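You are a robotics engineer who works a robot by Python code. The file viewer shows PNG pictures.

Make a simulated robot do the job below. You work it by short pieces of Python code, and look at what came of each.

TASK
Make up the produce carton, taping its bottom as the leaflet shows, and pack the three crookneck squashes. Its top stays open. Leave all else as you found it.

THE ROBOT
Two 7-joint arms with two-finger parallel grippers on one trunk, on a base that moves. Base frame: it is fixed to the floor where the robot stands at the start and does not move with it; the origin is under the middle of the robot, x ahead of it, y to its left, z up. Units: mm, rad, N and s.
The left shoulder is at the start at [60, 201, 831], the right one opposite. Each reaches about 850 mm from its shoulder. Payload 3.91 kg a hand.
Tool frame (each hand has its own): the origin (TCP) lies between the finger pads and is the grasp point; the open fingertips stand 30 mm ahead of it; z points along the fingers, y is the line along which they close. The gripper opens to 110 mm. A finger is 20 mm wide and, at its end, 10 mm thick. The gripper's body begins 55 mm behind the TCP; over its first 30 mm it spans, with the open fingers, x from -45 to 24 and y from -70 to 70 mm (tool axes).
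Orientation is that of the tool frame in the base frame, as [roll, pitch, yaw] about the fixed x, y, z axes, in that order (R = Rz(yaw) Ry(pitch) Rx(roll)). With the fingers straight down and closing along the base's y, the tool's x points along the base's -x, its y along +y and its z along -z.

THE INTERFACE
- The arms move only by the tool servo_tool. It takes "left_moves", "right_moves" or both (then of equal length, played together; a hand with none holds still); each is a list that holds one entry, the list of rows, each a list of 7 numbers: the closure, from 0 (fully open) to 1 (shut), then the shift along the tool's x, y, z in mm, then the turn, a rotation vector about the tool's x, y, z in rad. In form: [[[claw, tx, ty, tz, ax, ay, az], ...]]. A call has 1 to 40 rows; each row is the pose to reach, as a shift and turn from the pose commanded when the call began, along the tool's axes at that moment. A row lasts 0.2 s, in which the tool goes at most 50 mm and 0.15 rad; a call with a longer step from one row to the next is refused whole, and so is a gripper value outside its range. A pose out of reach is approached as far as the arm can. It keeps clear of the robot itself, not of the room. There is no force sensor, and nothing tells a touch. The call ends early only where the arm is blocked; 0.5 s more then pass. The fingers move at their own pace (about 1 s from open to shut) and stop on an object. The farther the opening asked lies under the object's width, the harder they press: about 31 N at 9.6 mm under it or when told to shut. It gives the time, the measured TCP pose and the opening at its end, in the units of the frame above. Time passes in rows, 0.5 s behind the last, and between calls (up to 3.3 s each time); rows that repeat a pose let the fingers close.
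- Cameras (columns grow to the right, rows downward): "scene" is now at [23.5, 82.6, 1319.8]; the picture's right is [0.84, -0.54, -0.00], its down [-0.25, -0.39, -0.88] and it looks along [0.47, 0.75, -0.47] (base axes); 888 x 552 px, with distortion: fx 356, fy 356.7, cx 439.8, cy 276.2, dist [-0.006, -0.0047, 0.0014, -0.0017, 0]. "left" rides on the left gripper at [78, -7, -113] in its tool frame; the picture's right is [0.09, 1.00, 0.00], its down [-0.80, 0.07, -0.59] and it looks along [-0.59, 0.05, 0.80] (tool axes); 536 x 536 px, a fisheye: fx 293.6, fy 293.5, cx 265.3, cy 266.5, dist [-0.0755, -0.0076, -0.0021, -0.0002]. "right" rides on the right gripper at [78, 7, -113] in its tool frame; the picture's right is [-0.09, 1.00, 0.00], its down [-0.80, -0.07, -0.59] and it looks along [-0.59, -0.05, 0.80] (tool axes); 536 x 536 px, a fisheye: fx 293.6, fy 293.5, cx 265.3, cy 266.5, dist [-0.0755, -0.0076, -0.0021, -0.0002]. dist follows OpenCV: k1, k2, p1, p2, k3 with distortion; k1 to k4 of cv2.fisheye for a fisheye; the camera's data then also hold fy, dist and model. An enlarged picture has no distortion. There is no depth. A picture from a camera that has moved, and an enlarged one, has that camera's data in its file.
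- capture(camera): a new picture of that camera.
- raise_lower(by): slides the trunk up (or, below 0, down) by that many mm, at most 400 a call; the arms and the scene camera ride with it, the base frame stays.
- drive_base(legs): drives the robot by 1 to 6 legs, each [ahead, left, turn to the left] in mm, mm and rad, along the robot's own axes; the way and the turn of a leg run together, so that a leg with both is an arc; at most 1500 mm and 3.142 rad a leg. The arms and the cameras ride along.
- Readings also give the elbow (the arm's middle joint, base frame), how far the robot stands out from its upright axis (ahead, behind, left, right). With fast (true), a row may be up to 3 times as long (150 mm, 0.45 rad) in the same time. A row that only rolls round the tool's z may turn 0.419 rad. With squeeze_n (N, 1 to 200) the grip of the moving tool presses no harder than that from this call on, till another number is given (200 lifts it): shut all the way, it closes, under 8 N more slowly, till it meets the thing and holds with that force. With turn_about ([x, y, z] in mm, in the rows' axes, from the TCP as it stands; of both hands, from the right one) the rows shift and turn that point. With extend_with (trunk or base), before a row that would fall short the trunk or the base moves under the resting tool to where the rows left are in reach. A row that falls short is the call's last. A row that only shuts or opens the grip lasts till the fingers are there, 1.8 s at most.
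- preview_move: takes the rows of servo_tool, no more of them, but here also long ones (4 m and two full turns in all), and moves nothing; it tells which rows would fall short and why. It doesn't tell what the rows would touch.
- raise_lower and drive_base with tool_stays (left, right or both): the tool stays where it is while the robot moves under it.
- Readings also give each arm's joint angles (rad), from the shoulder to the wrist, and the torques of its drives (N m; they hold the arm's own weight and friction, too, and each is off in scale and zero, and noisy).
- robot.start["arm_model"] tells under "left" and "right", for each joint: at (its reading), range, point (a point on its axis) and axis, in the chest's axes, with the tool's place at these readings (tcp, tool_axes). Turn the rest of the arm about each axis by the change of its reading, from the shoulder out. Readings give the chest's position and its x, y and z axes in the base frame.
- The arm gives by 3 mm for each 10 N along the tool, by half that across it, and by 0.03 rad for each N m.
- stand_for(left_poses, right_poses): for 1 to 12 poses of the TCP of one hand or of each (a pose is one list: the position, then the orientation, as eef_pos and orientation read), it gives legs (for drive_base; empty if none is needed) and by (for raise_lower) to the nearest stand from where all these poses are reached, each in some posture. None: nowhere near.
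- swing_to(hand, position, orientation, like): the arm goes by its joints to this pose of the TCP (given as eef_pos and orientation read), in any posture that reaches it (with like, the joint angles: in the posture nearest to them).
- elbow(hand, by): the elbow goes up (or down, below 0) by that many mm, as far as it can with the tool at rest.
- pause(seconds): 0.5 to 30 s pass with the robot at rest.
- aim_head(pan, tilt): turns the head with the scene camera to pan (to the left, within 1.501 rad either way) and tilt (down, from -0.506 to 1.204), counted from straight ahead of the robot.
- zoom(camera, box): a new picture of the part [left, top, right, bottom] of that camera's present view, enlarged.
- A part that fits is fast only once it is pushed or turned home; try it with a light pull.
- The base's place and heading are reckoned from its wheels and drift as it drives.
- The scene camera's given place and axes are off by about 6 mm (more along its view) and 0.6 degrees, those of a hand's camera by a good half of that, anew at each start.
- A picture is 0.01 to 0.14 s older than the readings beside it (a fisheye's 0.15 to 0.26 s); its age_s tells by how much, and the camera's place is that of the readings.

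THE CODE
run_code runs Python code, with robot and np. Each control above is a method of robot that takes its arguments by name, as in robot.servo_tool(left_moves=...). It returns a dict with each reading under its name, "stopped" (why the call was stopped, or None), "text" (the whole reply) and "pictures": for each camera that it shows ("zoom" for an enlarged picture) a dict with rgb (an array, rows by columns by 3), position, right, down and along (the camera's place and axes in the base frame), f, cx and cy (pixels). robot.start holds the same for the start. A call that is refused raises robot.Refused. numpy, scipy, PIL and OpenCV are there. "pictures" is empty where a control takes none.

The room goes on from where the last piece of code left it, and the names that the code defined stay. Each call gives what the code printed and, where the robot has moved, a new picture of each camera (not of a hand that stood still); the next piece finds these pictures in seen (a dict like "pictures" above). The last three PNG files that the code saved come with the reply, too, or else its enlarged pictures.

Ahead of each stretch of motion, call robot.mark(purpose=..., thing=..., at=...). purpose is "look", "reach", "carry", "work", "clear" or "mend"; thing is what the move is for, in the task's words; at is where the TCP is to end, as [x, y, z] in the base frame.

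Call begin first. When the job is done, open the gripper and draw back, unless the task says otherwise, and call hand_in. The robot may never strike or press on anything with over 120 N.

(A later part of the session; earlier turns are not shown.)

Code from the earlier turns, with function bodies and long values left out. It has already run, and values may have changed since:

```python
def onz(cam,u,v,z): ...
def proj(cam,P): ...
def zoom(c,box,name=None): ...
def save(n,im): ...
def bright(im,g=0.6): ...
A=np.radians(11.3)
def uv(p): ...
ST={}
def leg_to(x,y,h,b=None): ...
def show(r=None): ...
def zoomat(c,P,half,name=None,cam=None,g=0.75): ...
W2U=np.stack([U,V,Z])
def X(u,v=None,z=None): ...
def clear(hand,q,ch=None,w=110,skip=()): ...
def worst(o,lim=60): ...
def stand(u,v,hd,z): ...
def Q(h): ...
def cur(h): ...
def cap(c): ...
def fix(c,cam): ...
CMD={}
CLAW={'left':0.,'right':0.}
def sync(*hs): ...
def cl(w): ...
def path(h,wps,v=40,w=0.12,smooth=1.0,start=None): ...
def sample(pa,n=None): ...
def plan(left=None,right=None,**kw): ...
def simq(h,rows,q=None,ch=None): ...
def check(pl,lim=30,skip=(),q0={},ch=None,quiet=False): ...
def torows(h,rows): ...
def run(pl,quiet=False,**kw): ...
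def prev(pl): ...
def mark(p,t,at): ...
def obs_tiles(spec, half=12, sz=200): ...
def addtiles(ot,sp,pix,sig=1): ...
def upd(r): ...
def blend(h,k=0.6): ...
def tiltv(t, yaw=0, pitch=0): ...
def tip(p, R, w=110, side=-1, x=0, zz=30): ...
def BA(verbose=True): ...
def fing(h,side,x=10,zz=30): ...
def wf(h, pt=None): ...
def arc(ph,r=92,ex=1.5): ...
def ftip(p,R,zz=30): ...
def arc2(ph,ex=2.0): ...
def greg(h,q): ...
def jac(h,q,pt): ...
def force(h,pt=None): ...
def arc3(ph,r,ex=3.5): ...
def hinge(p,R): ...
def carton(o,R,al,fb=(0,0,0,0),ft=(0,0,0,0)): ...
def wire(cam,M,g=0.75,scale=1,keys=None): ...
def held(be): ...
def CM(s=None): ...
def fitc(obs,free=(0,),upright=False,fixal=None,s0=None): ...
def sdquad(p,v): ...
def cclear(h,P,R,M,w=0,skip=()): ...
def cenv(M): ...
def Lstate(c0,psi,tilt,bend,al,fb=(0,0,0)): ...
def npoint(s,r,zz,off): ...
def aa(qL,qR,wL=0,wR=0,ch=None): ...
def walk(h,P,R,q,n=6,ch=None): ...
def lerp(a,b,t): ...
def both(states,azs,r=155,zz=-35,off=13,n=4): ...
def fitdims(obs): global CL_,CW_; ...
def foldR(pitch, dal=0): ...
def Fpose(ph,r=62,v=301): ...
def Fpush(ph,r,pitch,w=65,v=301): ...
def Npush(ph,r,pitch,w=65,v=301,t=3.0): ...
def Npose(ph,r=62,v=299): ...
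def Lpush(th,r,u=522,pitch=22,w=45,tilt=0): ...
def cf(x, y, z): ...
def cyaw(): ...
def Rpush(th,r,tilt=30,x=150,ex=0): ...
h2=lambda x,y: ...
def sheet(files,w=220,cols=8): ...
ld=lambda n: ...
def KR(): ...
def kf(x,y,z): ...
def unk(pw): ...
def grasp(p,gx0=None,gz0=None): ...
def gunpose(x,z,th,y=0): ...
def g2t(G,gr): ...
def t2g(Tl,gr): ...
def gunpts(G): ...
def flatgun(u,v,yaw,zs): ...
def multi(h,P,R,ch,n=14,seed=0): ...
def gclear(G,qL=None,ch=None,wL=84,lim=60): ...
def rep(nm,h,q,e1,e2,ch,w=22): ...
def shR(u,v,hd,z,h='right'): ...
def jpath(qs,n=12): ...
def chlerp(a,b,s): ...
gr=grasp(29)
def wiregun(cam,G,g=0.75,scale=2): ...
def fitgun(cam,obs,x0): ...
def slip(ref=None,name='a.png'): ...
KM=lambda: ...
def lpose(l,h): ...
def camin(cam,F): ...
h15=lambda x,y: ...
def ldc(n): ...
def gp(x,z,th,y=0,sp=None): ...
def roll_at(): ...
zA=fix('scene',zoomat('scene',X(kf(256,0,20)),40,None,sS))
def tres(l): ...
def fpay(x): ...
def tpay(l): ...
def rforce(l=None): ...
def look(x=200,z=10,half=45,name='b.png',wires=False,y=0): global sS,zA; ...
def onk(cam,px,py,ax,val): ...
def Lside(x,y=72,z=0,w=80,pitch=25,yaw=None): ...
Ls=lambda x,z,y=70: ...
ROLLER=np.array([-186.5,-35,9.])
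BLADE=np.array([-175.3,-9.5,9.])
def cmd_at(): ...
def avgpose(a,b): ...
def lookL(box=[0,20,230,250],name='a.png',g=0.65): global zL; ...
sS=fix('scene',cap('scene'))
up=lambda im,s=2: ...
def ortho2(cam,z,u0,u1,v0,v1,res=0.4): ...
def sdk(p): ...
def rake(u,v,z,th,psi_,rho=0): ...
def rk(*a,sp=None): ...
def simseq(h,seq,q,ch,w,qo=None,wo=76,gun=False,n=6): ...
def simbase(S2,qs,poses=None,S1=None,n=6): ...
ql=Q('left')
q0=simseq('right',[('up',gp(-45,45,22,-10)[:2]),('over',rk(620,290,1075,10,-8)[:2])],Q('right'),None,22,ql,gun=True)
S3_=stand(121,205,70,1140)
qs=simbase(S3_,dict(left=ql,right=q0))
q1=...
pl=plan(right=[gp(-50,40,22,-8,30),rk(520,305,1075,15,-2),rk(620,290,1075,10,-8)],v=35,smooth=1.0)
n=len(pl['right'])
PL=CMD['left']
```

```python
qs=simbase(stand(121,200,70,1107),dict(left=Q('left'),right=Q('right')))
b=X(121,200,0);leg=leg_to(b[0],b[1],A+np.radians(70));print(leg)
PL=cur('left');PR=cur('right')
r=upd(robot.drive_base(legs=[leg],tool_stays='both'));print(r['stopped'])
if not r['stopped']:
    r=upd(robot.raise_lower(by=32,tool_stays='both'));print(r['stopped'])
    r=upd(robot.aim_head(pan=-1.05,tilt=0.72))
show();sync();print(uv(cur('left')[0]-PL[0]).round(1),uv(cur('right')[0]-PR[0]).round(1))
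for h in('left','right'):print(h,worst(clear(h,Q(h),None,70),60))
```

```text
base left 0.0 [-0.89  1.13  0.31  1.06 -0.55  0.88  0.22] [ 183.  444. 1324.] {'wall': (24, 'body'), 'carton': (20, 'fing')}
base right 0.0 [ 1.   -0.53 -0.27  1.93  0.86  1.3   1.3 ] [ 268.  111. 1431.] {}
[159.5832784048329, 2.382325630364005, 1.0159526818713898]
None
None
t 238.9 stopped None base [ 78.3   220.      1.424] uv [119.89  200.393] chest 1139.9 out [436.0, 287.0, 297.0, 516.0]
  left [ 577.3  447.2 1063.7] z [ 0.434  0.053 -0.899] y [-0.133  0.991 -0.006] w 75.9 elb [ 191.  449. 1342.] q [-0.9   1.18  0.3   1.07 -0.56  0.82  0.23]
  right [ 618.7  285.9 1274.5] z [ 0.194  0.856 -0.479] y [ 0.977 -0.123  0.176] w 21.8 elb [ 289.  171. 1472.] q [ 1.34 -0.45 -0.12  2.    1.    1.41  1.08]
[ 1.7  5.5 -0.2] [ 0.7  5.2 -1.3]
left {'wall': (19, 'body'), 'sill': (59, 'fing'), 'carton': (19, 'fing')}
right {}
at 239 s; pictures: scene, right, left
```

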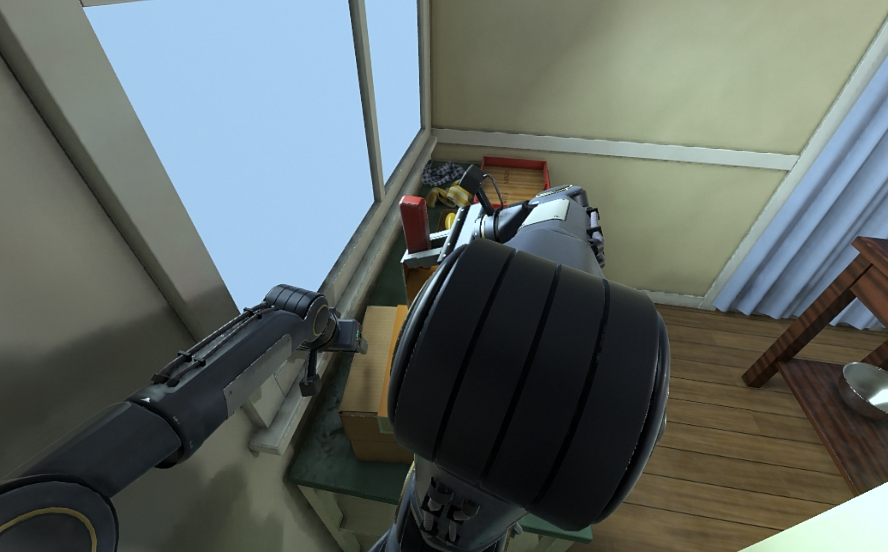

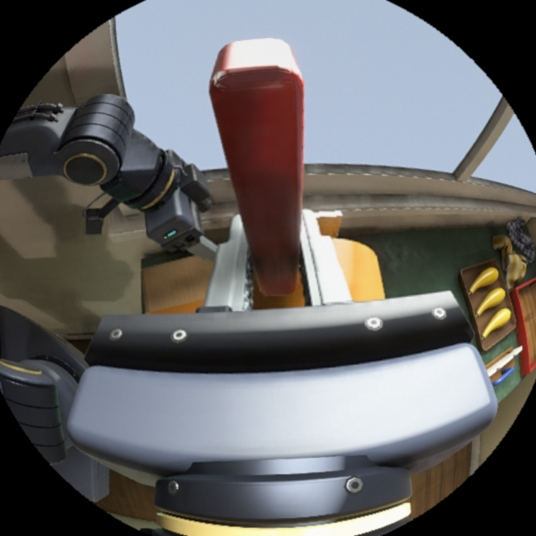

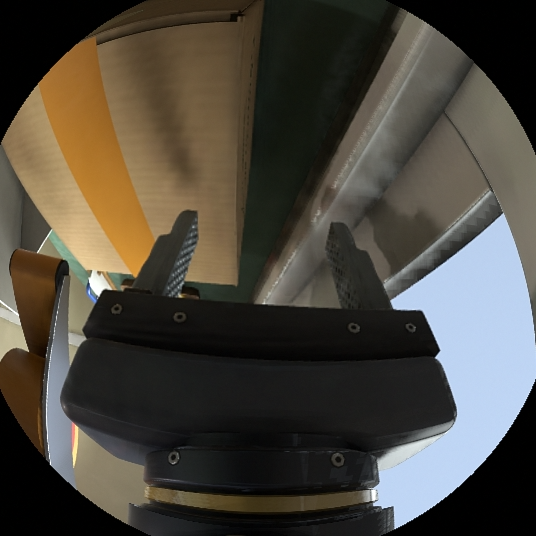

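```python
cR=fix('right',cap('right'));z=fix('right',zoom('right',[430,230,536,380]))
save('a.png',bright(ortho2(z,850,1170,1520,100,480,0.5),0.7))
cL=fix('left',cap('left'));save('b.png',wire(cL,KM(),0.6,1.5))
W=[rk(760,290,1065,14,-16,0),rk(900,290,1040,25,-22,0),rk(1060,285,975,46,-26,-2),rk(1190,280,900,62,-25,-4,sp=30),rk(1225,280,885,65,-24,-4,sp=20)]
pl=plan(right=W,v=40,smooth=1.3);check(pl,45);prev(pl)
print([s[0].round(2) for s in simq('right',pl['right'])[::4]])
```

```text
right 19 rows; ikerr 0.0 0.0 q [ 1.2   1.01  0.05  0.8   1.75  0.57 -0.26] elb [ 658.  185. 1218.] {'leaf': (36, 'wr', 15)}
arm-arm (118, 'body', 'fing', 0)
every row is in reach
[array([ 1.34, -0.44, -0.11,  2.  ,  1.01,  1.39,  1.08]), array([ 1.31, -0.13, -0.04,  1.74,  1.12,  1.1 ,  1.04]), array([1.24, 0.21, 0.04, 1.55, 1.36, 0.68, 0.58]), array([ 1.22,  0.59,  0.1 ,  1.3 ,  1.76,  0.53, -0.12]), array([ 1.21,  0.95,  0.07,  0.89,  1.79,  0.56, -0.29])]
at 239 s; pictures: scene, a.png, b.png
```

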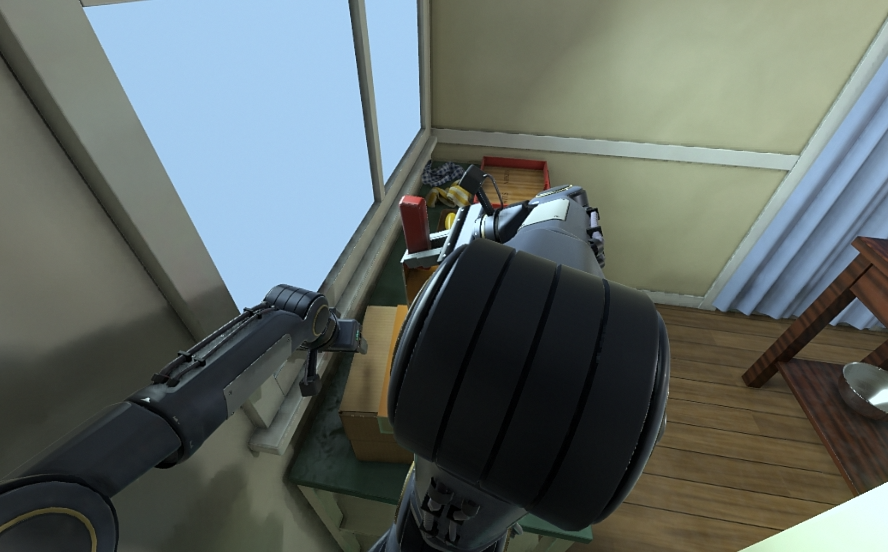

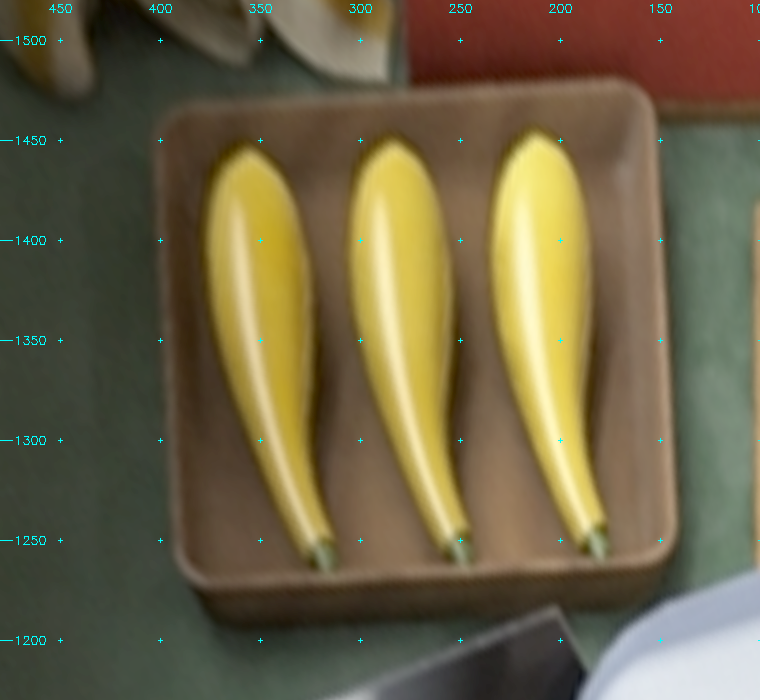

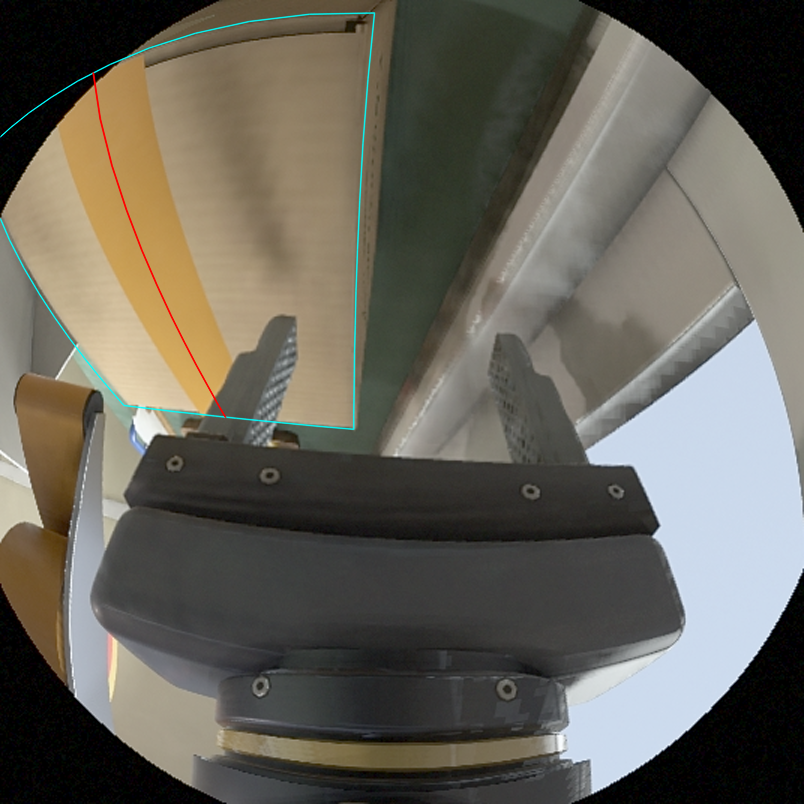

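```python
W=[rk(760,290,1065,14,-16,0),rk(900,292,1040,25,-22,0),rk(1060,290,975,46,-26,-2),rk(1190,286,902,62,-25,-4,sp=30),rk(1238,284,880,65,-24,-4,sp=18)]
pl=plan(right=W,v=40,smooth=1.3)
r=run(pl);blend('right');c=slip(name=None)
def rollT(): G=t2g(cur('right'),gr);return uv(G[0]+G[1]@ROLLER).round(1)
print(rollT());TB=tpay(ST)[0]
def lookT(u=1290,v=280,z=850,half=36,name='a.png',wires=True):
    global sS,zA
    sS=fix('scene',cap('scene'));G=t2g(cur('right'),gr)
    zA=fix('scene',zoomat('scene',X(u,v,z),half,None,sS))
    save(name,wiregun(zA,G,0.75,1.5) if wires else up(bright(zA['rgb'],0.75),1.5))
lookT()
```

```text
right at [1087.4  348.3  997.1] err [-1.1  0.   2.2] rot [ 0.004  0.004 -0.002] w 21.8 elb [ 661.  192. 1206.] q [ 1.19  1.05  0.04  0.7   1.68  0.56 -0.16] {}
[1236.4  284.3  881.4]
at 244 s; pictures: scene, right, a.png
```

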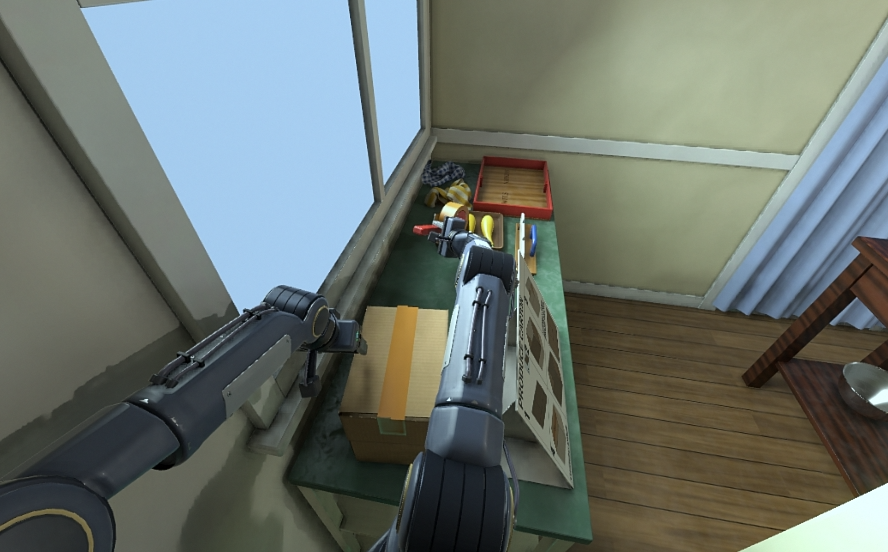

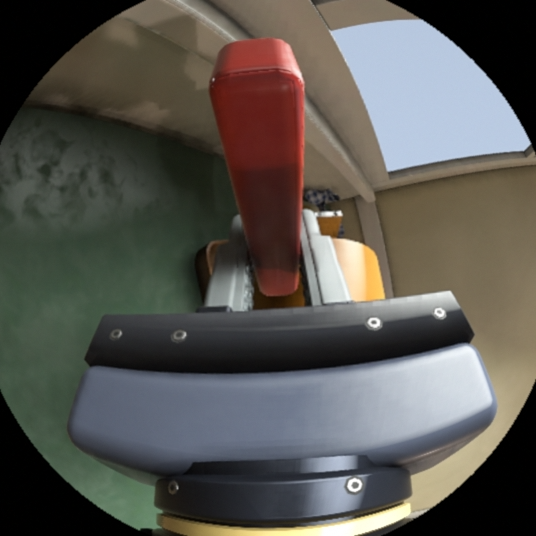

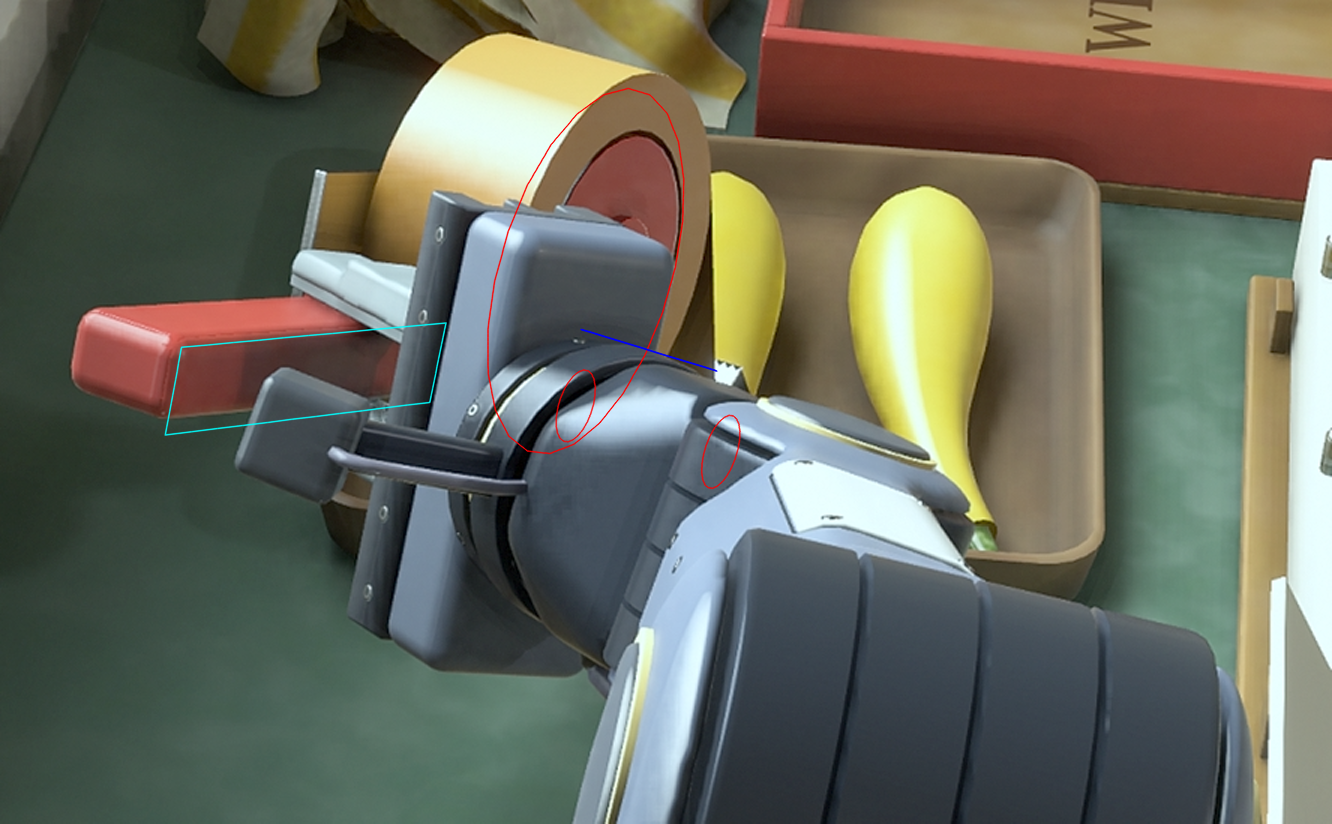

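```python
print('stem3',uv(onz(zA,*h15(985,535),832)),'rim right',uv(onz(zA,*h15(1103,400),850)),'rim near',uv(onz(zA,*h15(1020,562),850)))
G=t2g(cur('right'),gr);bt=G[0]+G[1]@(BLADE+[0,0,-25]);print('blade model',uv(bt),'seen',uv(onz(zA,*h15(742,368),bt[2])))
cL=fix('left',cap('left'));print(proj(cL,X(1236,284,881)),proj(cL,X(1225,284,850)))
z=fix('left',zoom('left',[70,240,200,330]));save('a.png',wiregun(z,G,0.7,2))
```

```text
stem3 [1267.318  175.716  832.   ] rim right [1323.194  142.971  850.   ] rim near [1230.464  164.574  850.   ]
blade model [1227.646  262.903  910.871] seen [1229.902  254.503  910.871]
[[162.436 303.331]] [[163.845 291.793]]
at 244 s; pictures: a.png
```

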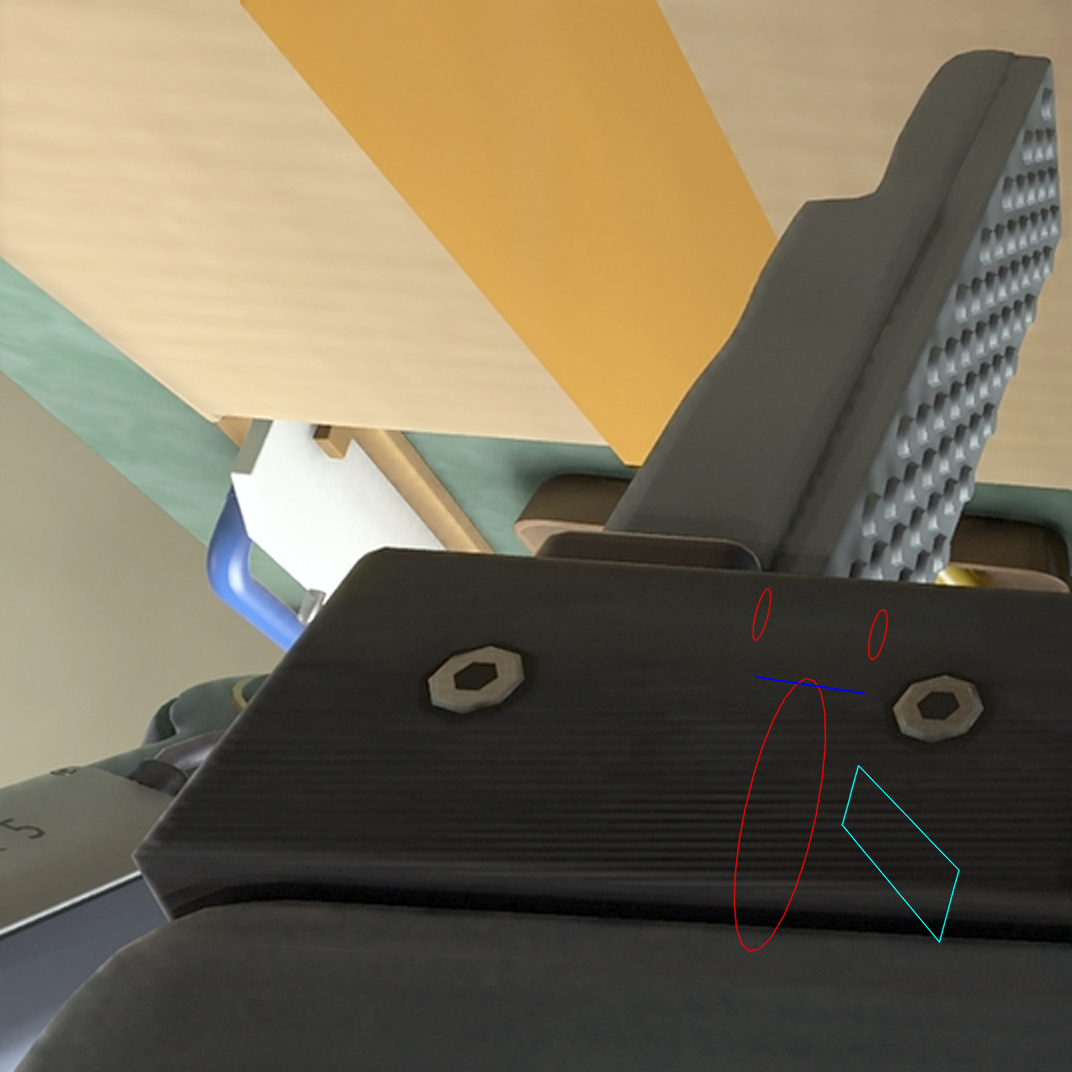

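```python
mark('reach','tray of squashes',rk(1256,291,843,67,-24,-4)[0])
pl=plan(right=[rk(1255,291,872,67,-24,-4,sp=10),rk(1256,291,843,67,-24,-4,sp=7)],smooth=0.6);check(pl,45)
r=run(pl)
def rF(l=None): return uv(W2U.T@KR()@rforce(l)).round(1)
print(rollT(),rF());c=slip(name=None);TRAY0=cap('scene');lookT(wires=False)
```

```text
right 8 rows; ikerr 0.0 0.0 q [ 1.18  1.23  0.03  0.48  1.66  0.57 -0.15] elb [ 671.  202. 1143.] {'leaf': (27, 'el', 7)}
arm-arm (120, 'body', 'ua', 6)
right at [1104.2  354.5  953.5] err [ 1.3 -2.   1.3] rot [-0.004 -0.002 -0.   ] w 21.8 elb [ 668.  203. 1146.] q [ 1.18  1.24  0.03  0.46  1.64  0.56 -0.13] {'leaf': (25, 'el')}
[1257.5  288.6  844.9] [-2.4 -0.2  1.8]
at 246 s; pictures: scene, right, a.png
```

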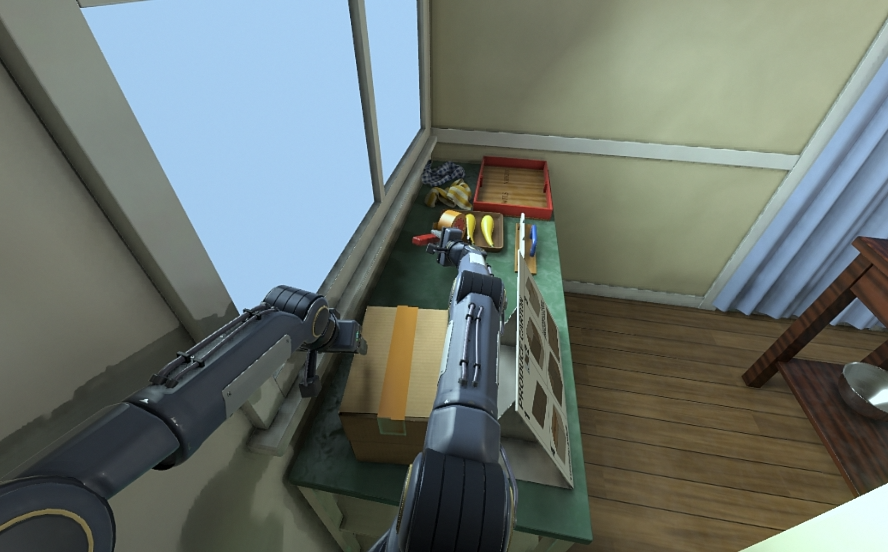

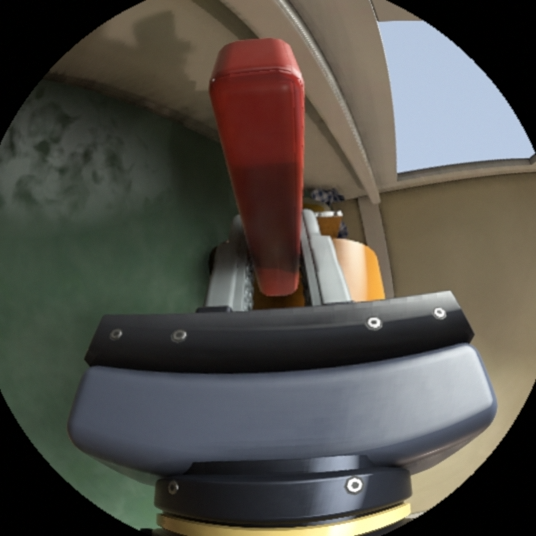

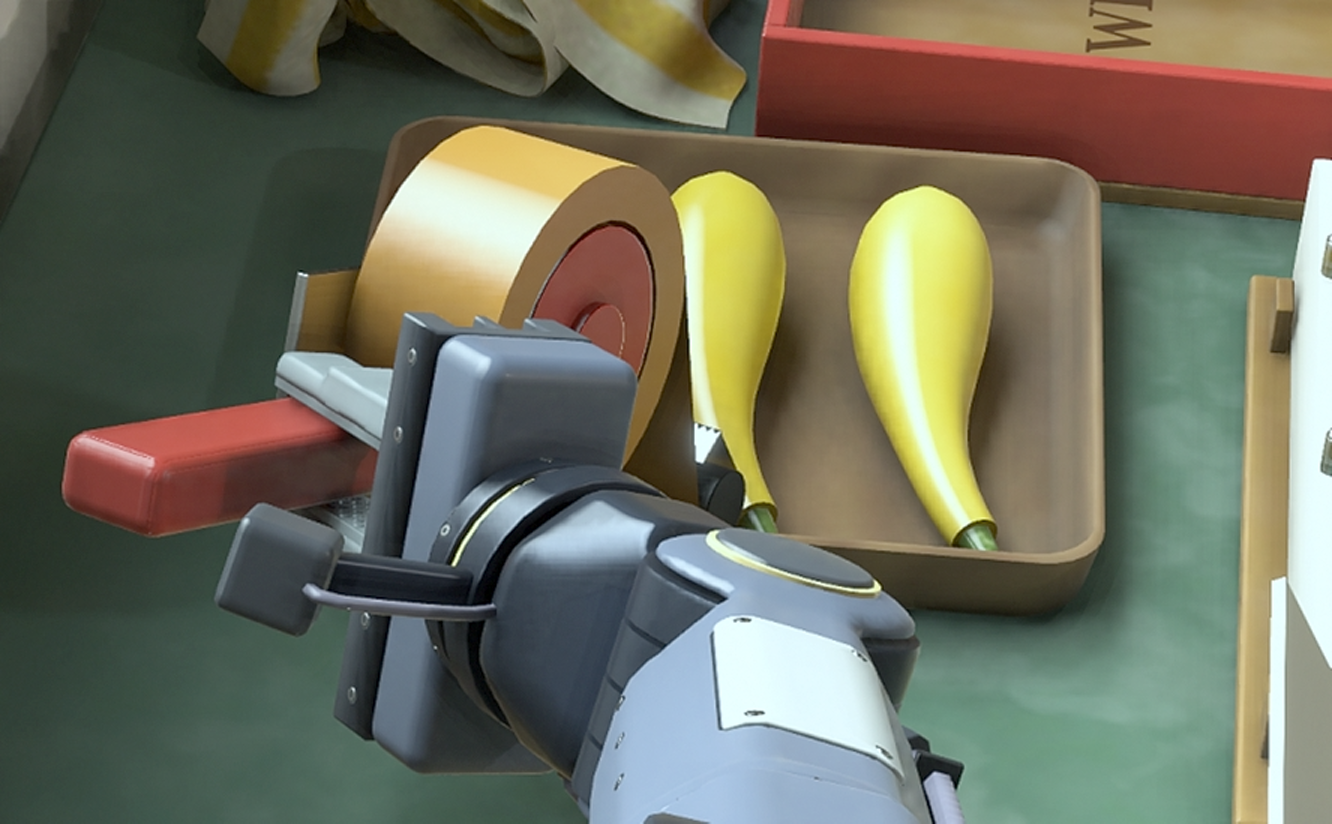

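```python
print(uv(onz(zA,*h15(727,497),846)))
TRAYZ0=zA;TB=tpay(ST)[0]
mark('work','draw the tray of squashes nearer',rk(1100,291,841,55,-27,-4)[0])
pl=plan(right=[rk(1249,291,840,67,-24,-4,sp=5),rk(1226,291,840,66.5,-24,-4,sp=5)],smooth=0.5)
r=run(pl);print(rollT(),rF());c=slip(name='b.png');lookT(wires=False)
```

```text
[1253.314  257.634  846.   ]
right at [1076.   355.9  951.3] err [ 2.2 -0.3  0.7] rot [ 0.    -0.018  0.005] w 21.8 elb [ 663.  182. 1182.] q [ 1.23  1.12  0.14  0.75  1.81  0.57 -0.45] {}
[1230.5  291.5  843.4] [-4.4 -0.4 -0.6]
at 248 s; pictures: scene, right, b.png, a.png
```

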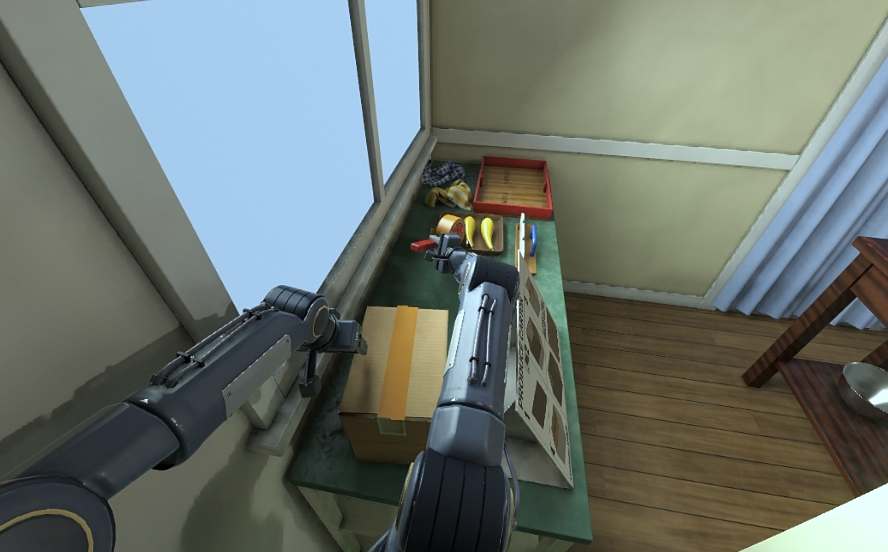

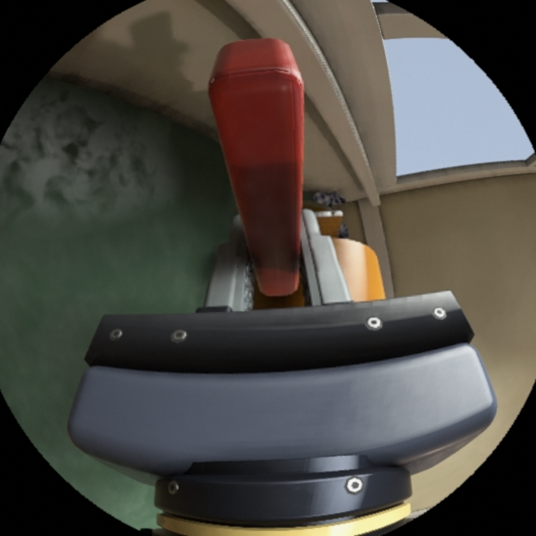

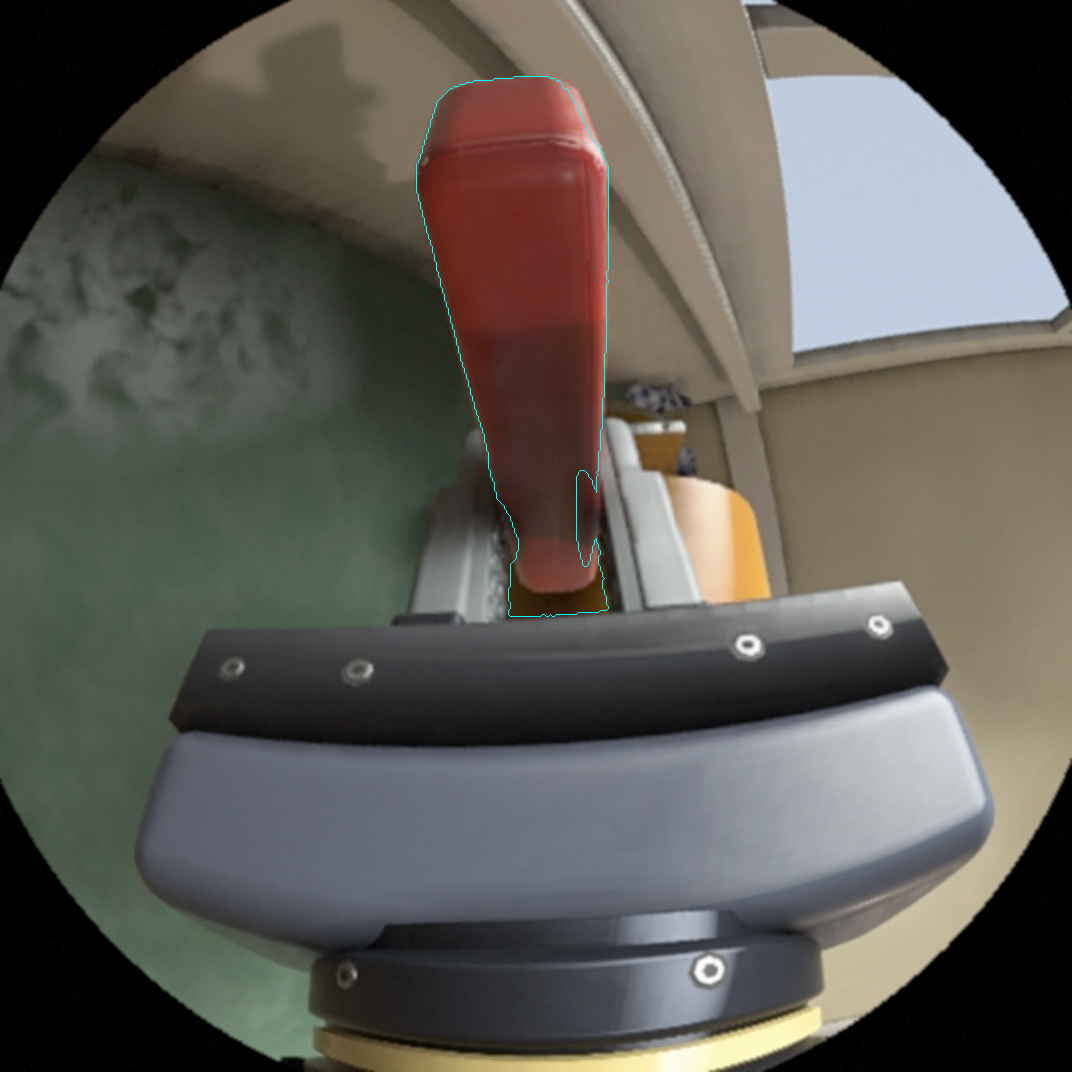

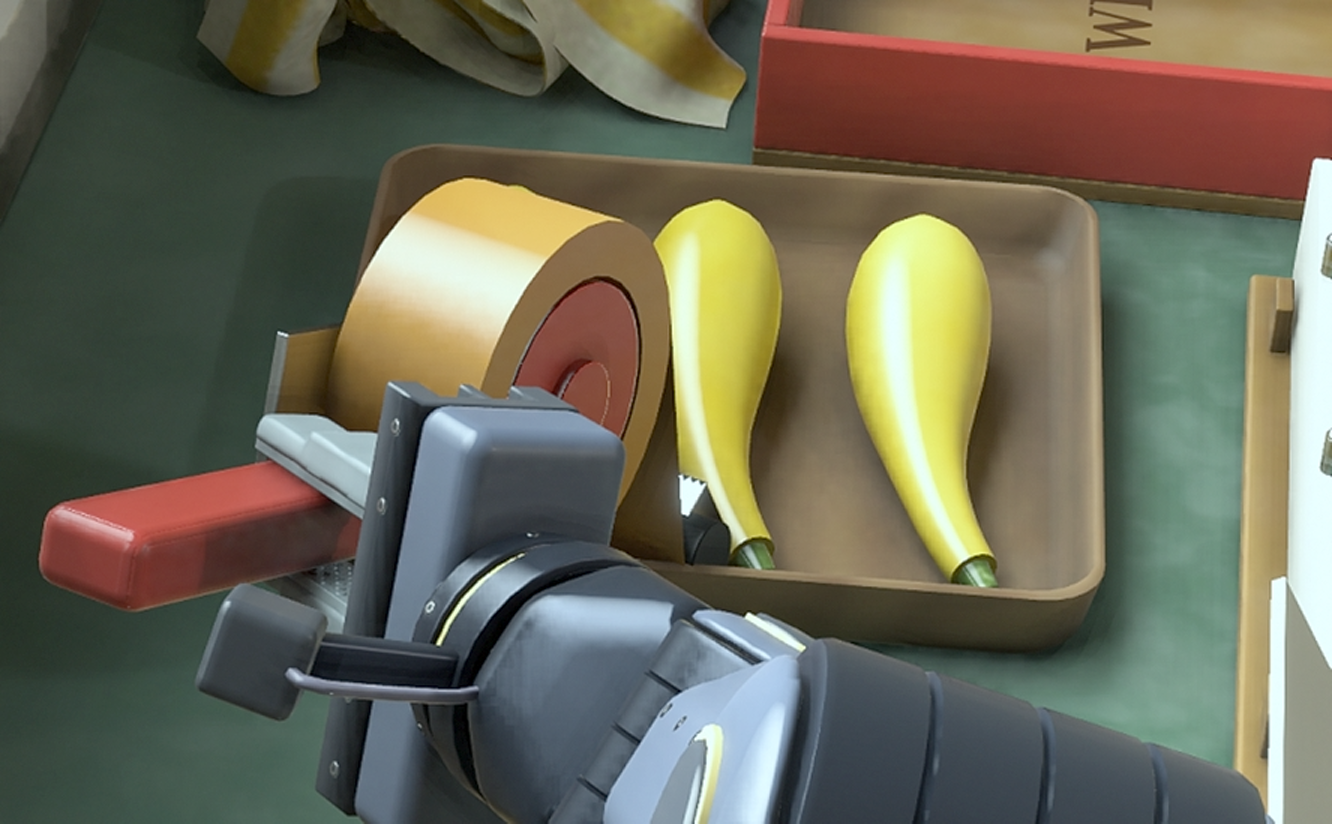

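```python
W=[rk(1160,289,840,60,-26,-4),rk(1085,287,840,47,-31,-4)]
W2=[rk(1030,286,840,37,-36,-4),rk(966,284,840,28,-42,-4)]
pl=plan(right=W+W2,v=14,w=0.06,smooth=0.8);check(pl,45)
pl=plan(right=W,v=14,w=0.06,smooth=0.8)
r=run(pl);print(rollT(),rF());c=slip(name='b.png');lookT(1180,280,850,48,wires=False)
```

```text
right 17 rows; ikerr 0.0 0.0 q [ 1.34  0.5   0.29  1.65  2.3   0.35 -0.27] elb [ 583.  145. 1362.] {'leaf': (33, 'fa', 0)}
arm-arm (134, 'body', 'ua', 0)
right at [ 983.1  349.5 1000.2] err [-0.1  0.2  0.8] rot [-0.002 -0.01   0.009] w 21.8 elb [ 625.  153. 1300.] q [ 1.29  0.73  0.25  1.36  2.1   0.45 -0.48] {}
[1087.   287.8  841.9] [-2.7  0.1 -1.3]
at 250 s; pictures: scene, right, b.png, a.png
```

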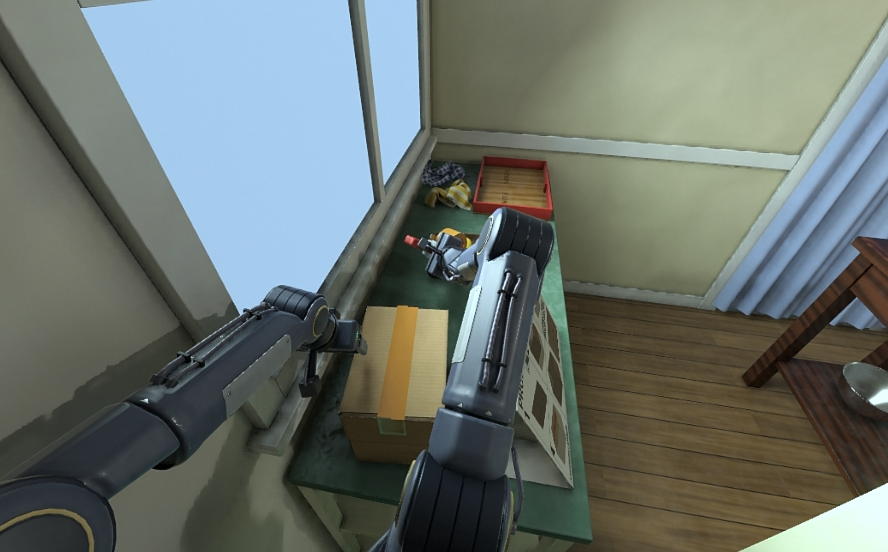

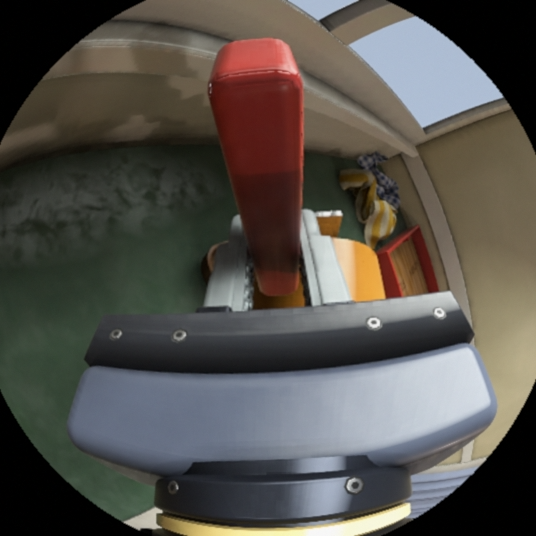

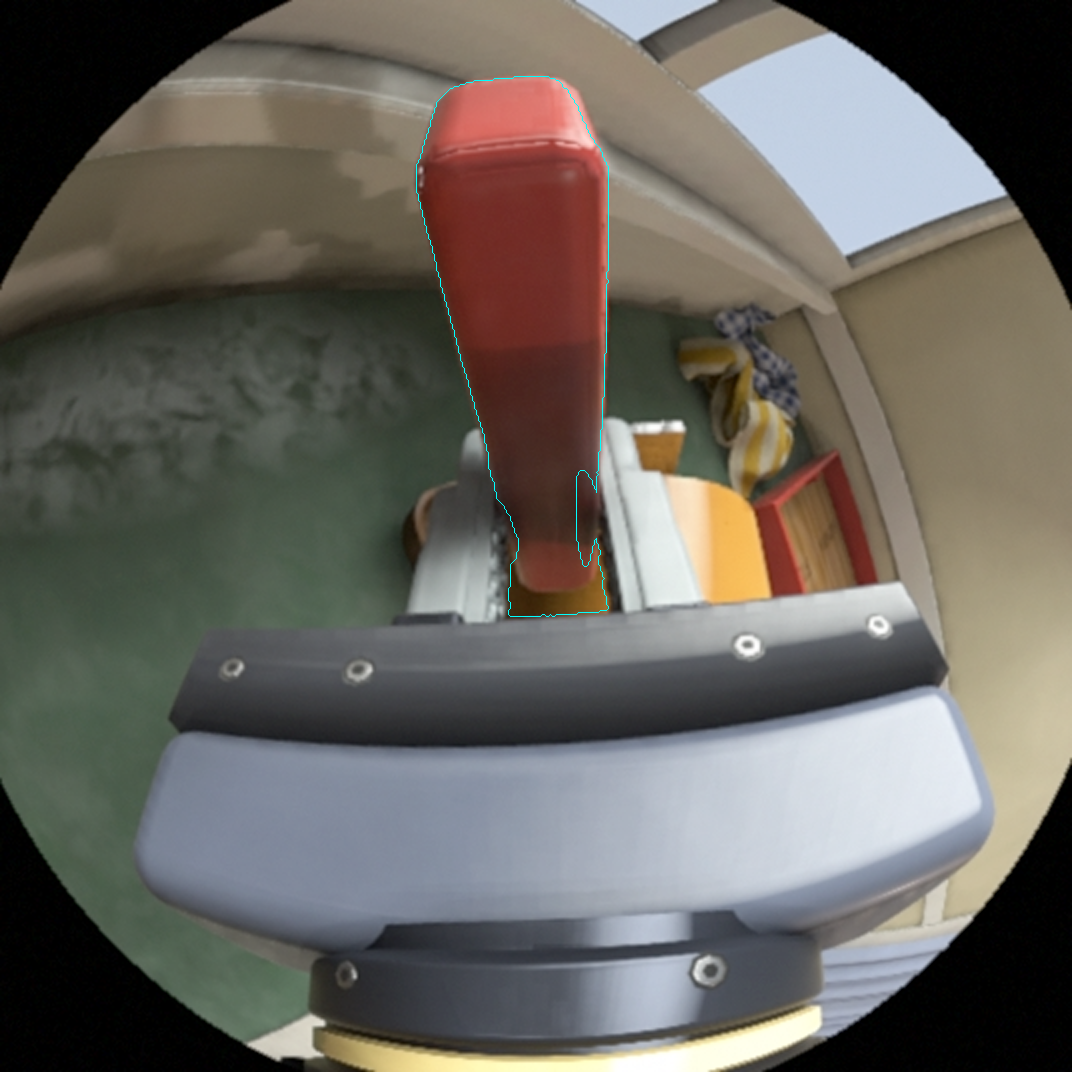

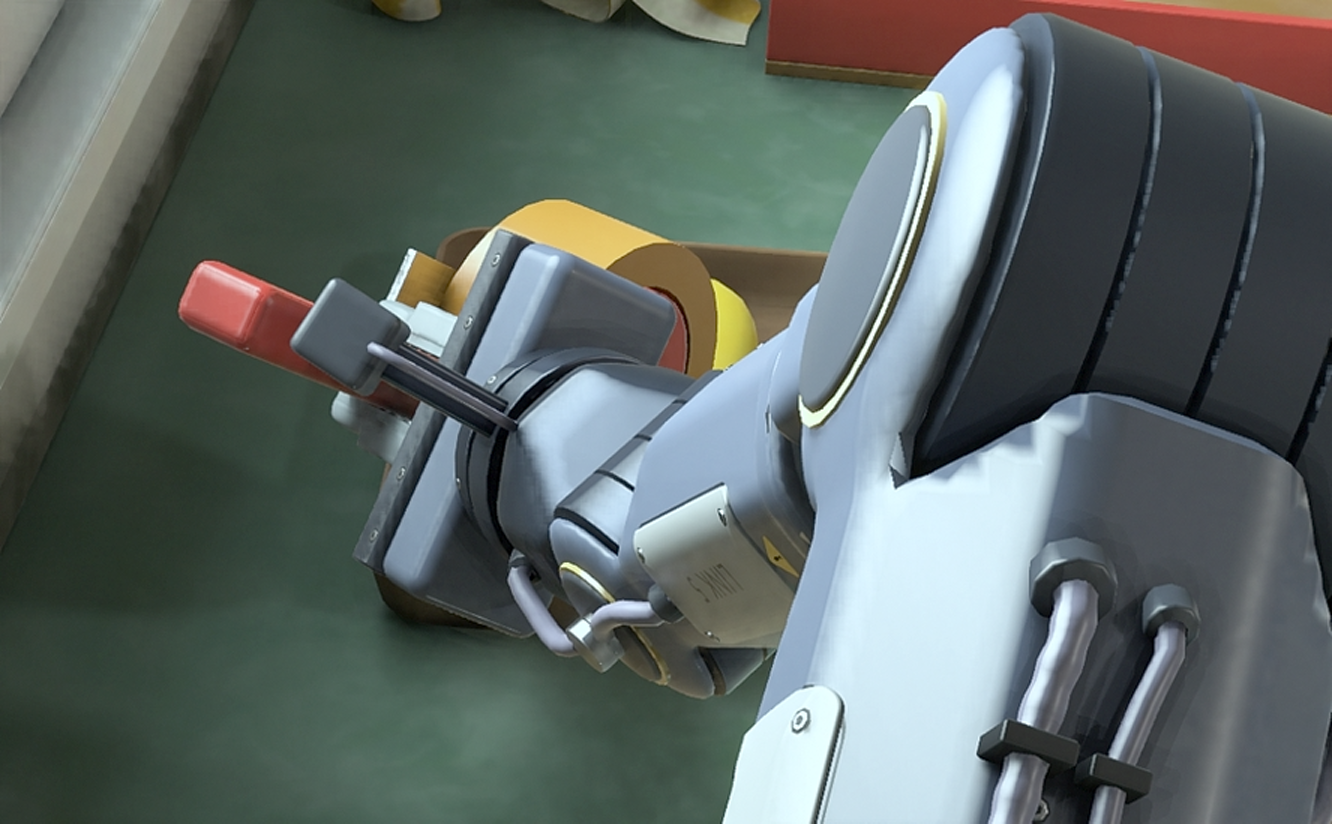

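```python
print([uv(onz(zA,*h15(*p),850)).round() for p in[(682,243),(825,253),(447,236)]],uv(onz(zA,*h15(420,624),822)).round())
W2=[rk(1030,287,840,37,-36,-4),rk(962,287,840,28,-42,-4)]
pl=plan(right=W2,v=14,w=0.06,smooth=0.8);check(pl,45)
r=run(pl);print(rollT(),rF());c=slip(name=None);lookT(1050,280,850,60,wires=False)
```

```text
[array([1300.,  291.,  850.]), array([1304.,  229.,  850.]), array([1287.,  392.,  850.])] [1067.  362.  822.]
right 9 rows; ikerr 0.0 0.0 q [ 1.33  0.5   0.28  1.67  2.33  0.36 -0.3 ] elb [ 581.  147. 1364.] {}
arm-arm (154, 'wr', 'ua', 0)
right at [ 919.2  330.9 1030.6] err [0.4 0.7 1.1] rot [ 0.001 -0.011 -0.001] w 21.8 elb [ 576.  148. 1364.] q [ 1.31  0.5   0.26  1.66  2.33  0.37 -0.3 ] {}
[964.4 287.9 841.5] [-2.8 -0.7  0.7]
at 252 s; pictures: scene, right, a.png
```

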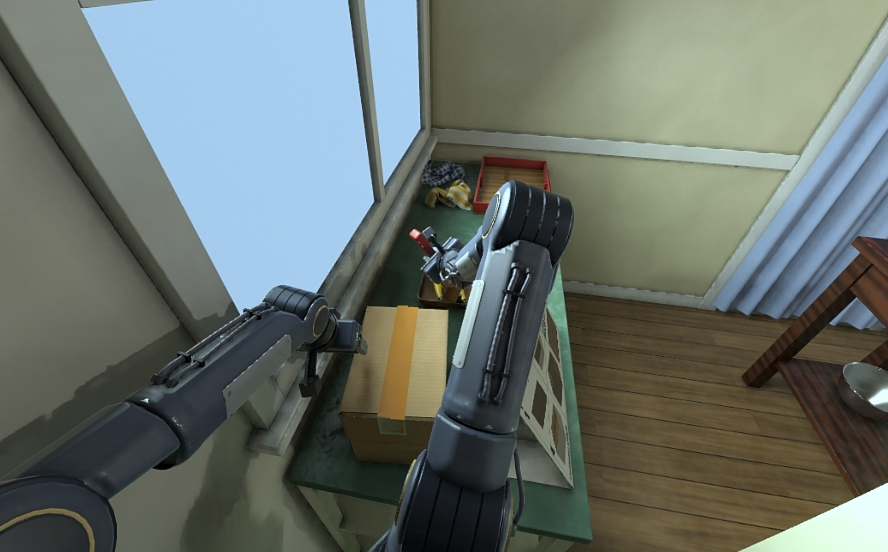

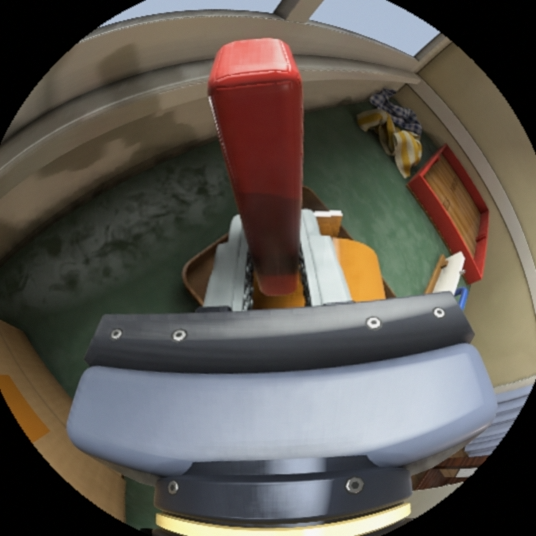

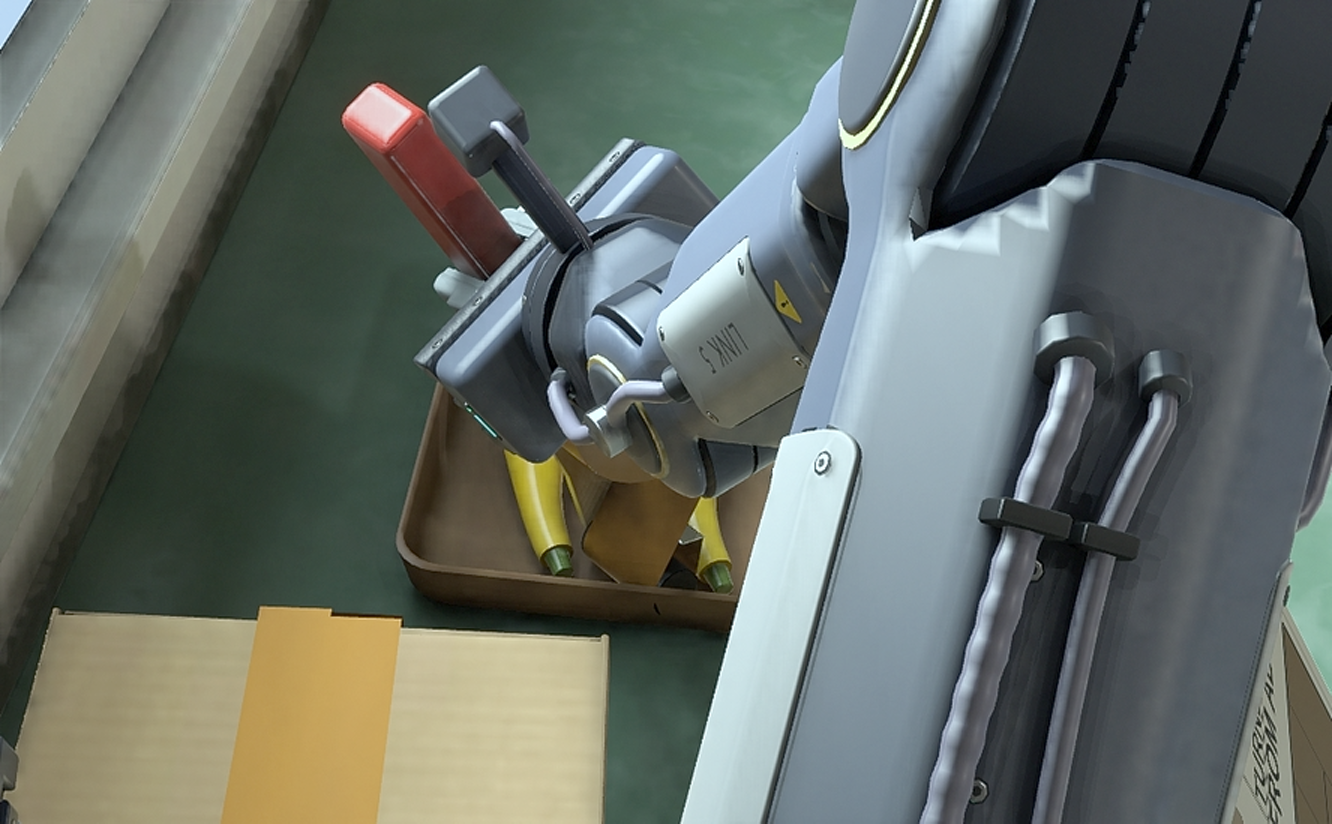

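```python
print([uv(onz(zA,*h15(*p),850)).round() for p in[(450,571),(730,599),(420,440)]],[uv(onz(zA,*h15(*p),832)).round() for p in[(556,556),(714,572)]])
z=fix('right',zoom('right',[0,300,170,500]));save('a.png',up(bright(z['rgb'],0.6)))
M={'w':np.array([X(kf(259,y,zz)) for y,zz in[(-24,0),(24,0),(24,-56),(-24,-56)]])}
save('b.png',wire(z,M,0.6,1.5))
```

```text
[array([934., 358., 850.]), array([939., 236., 850.]), array([1014.,  389.,  850.])] [array([969., 317., 832.]), array([971., 246., 832.])]
at 252 s; pictures: a.png, b.png
```

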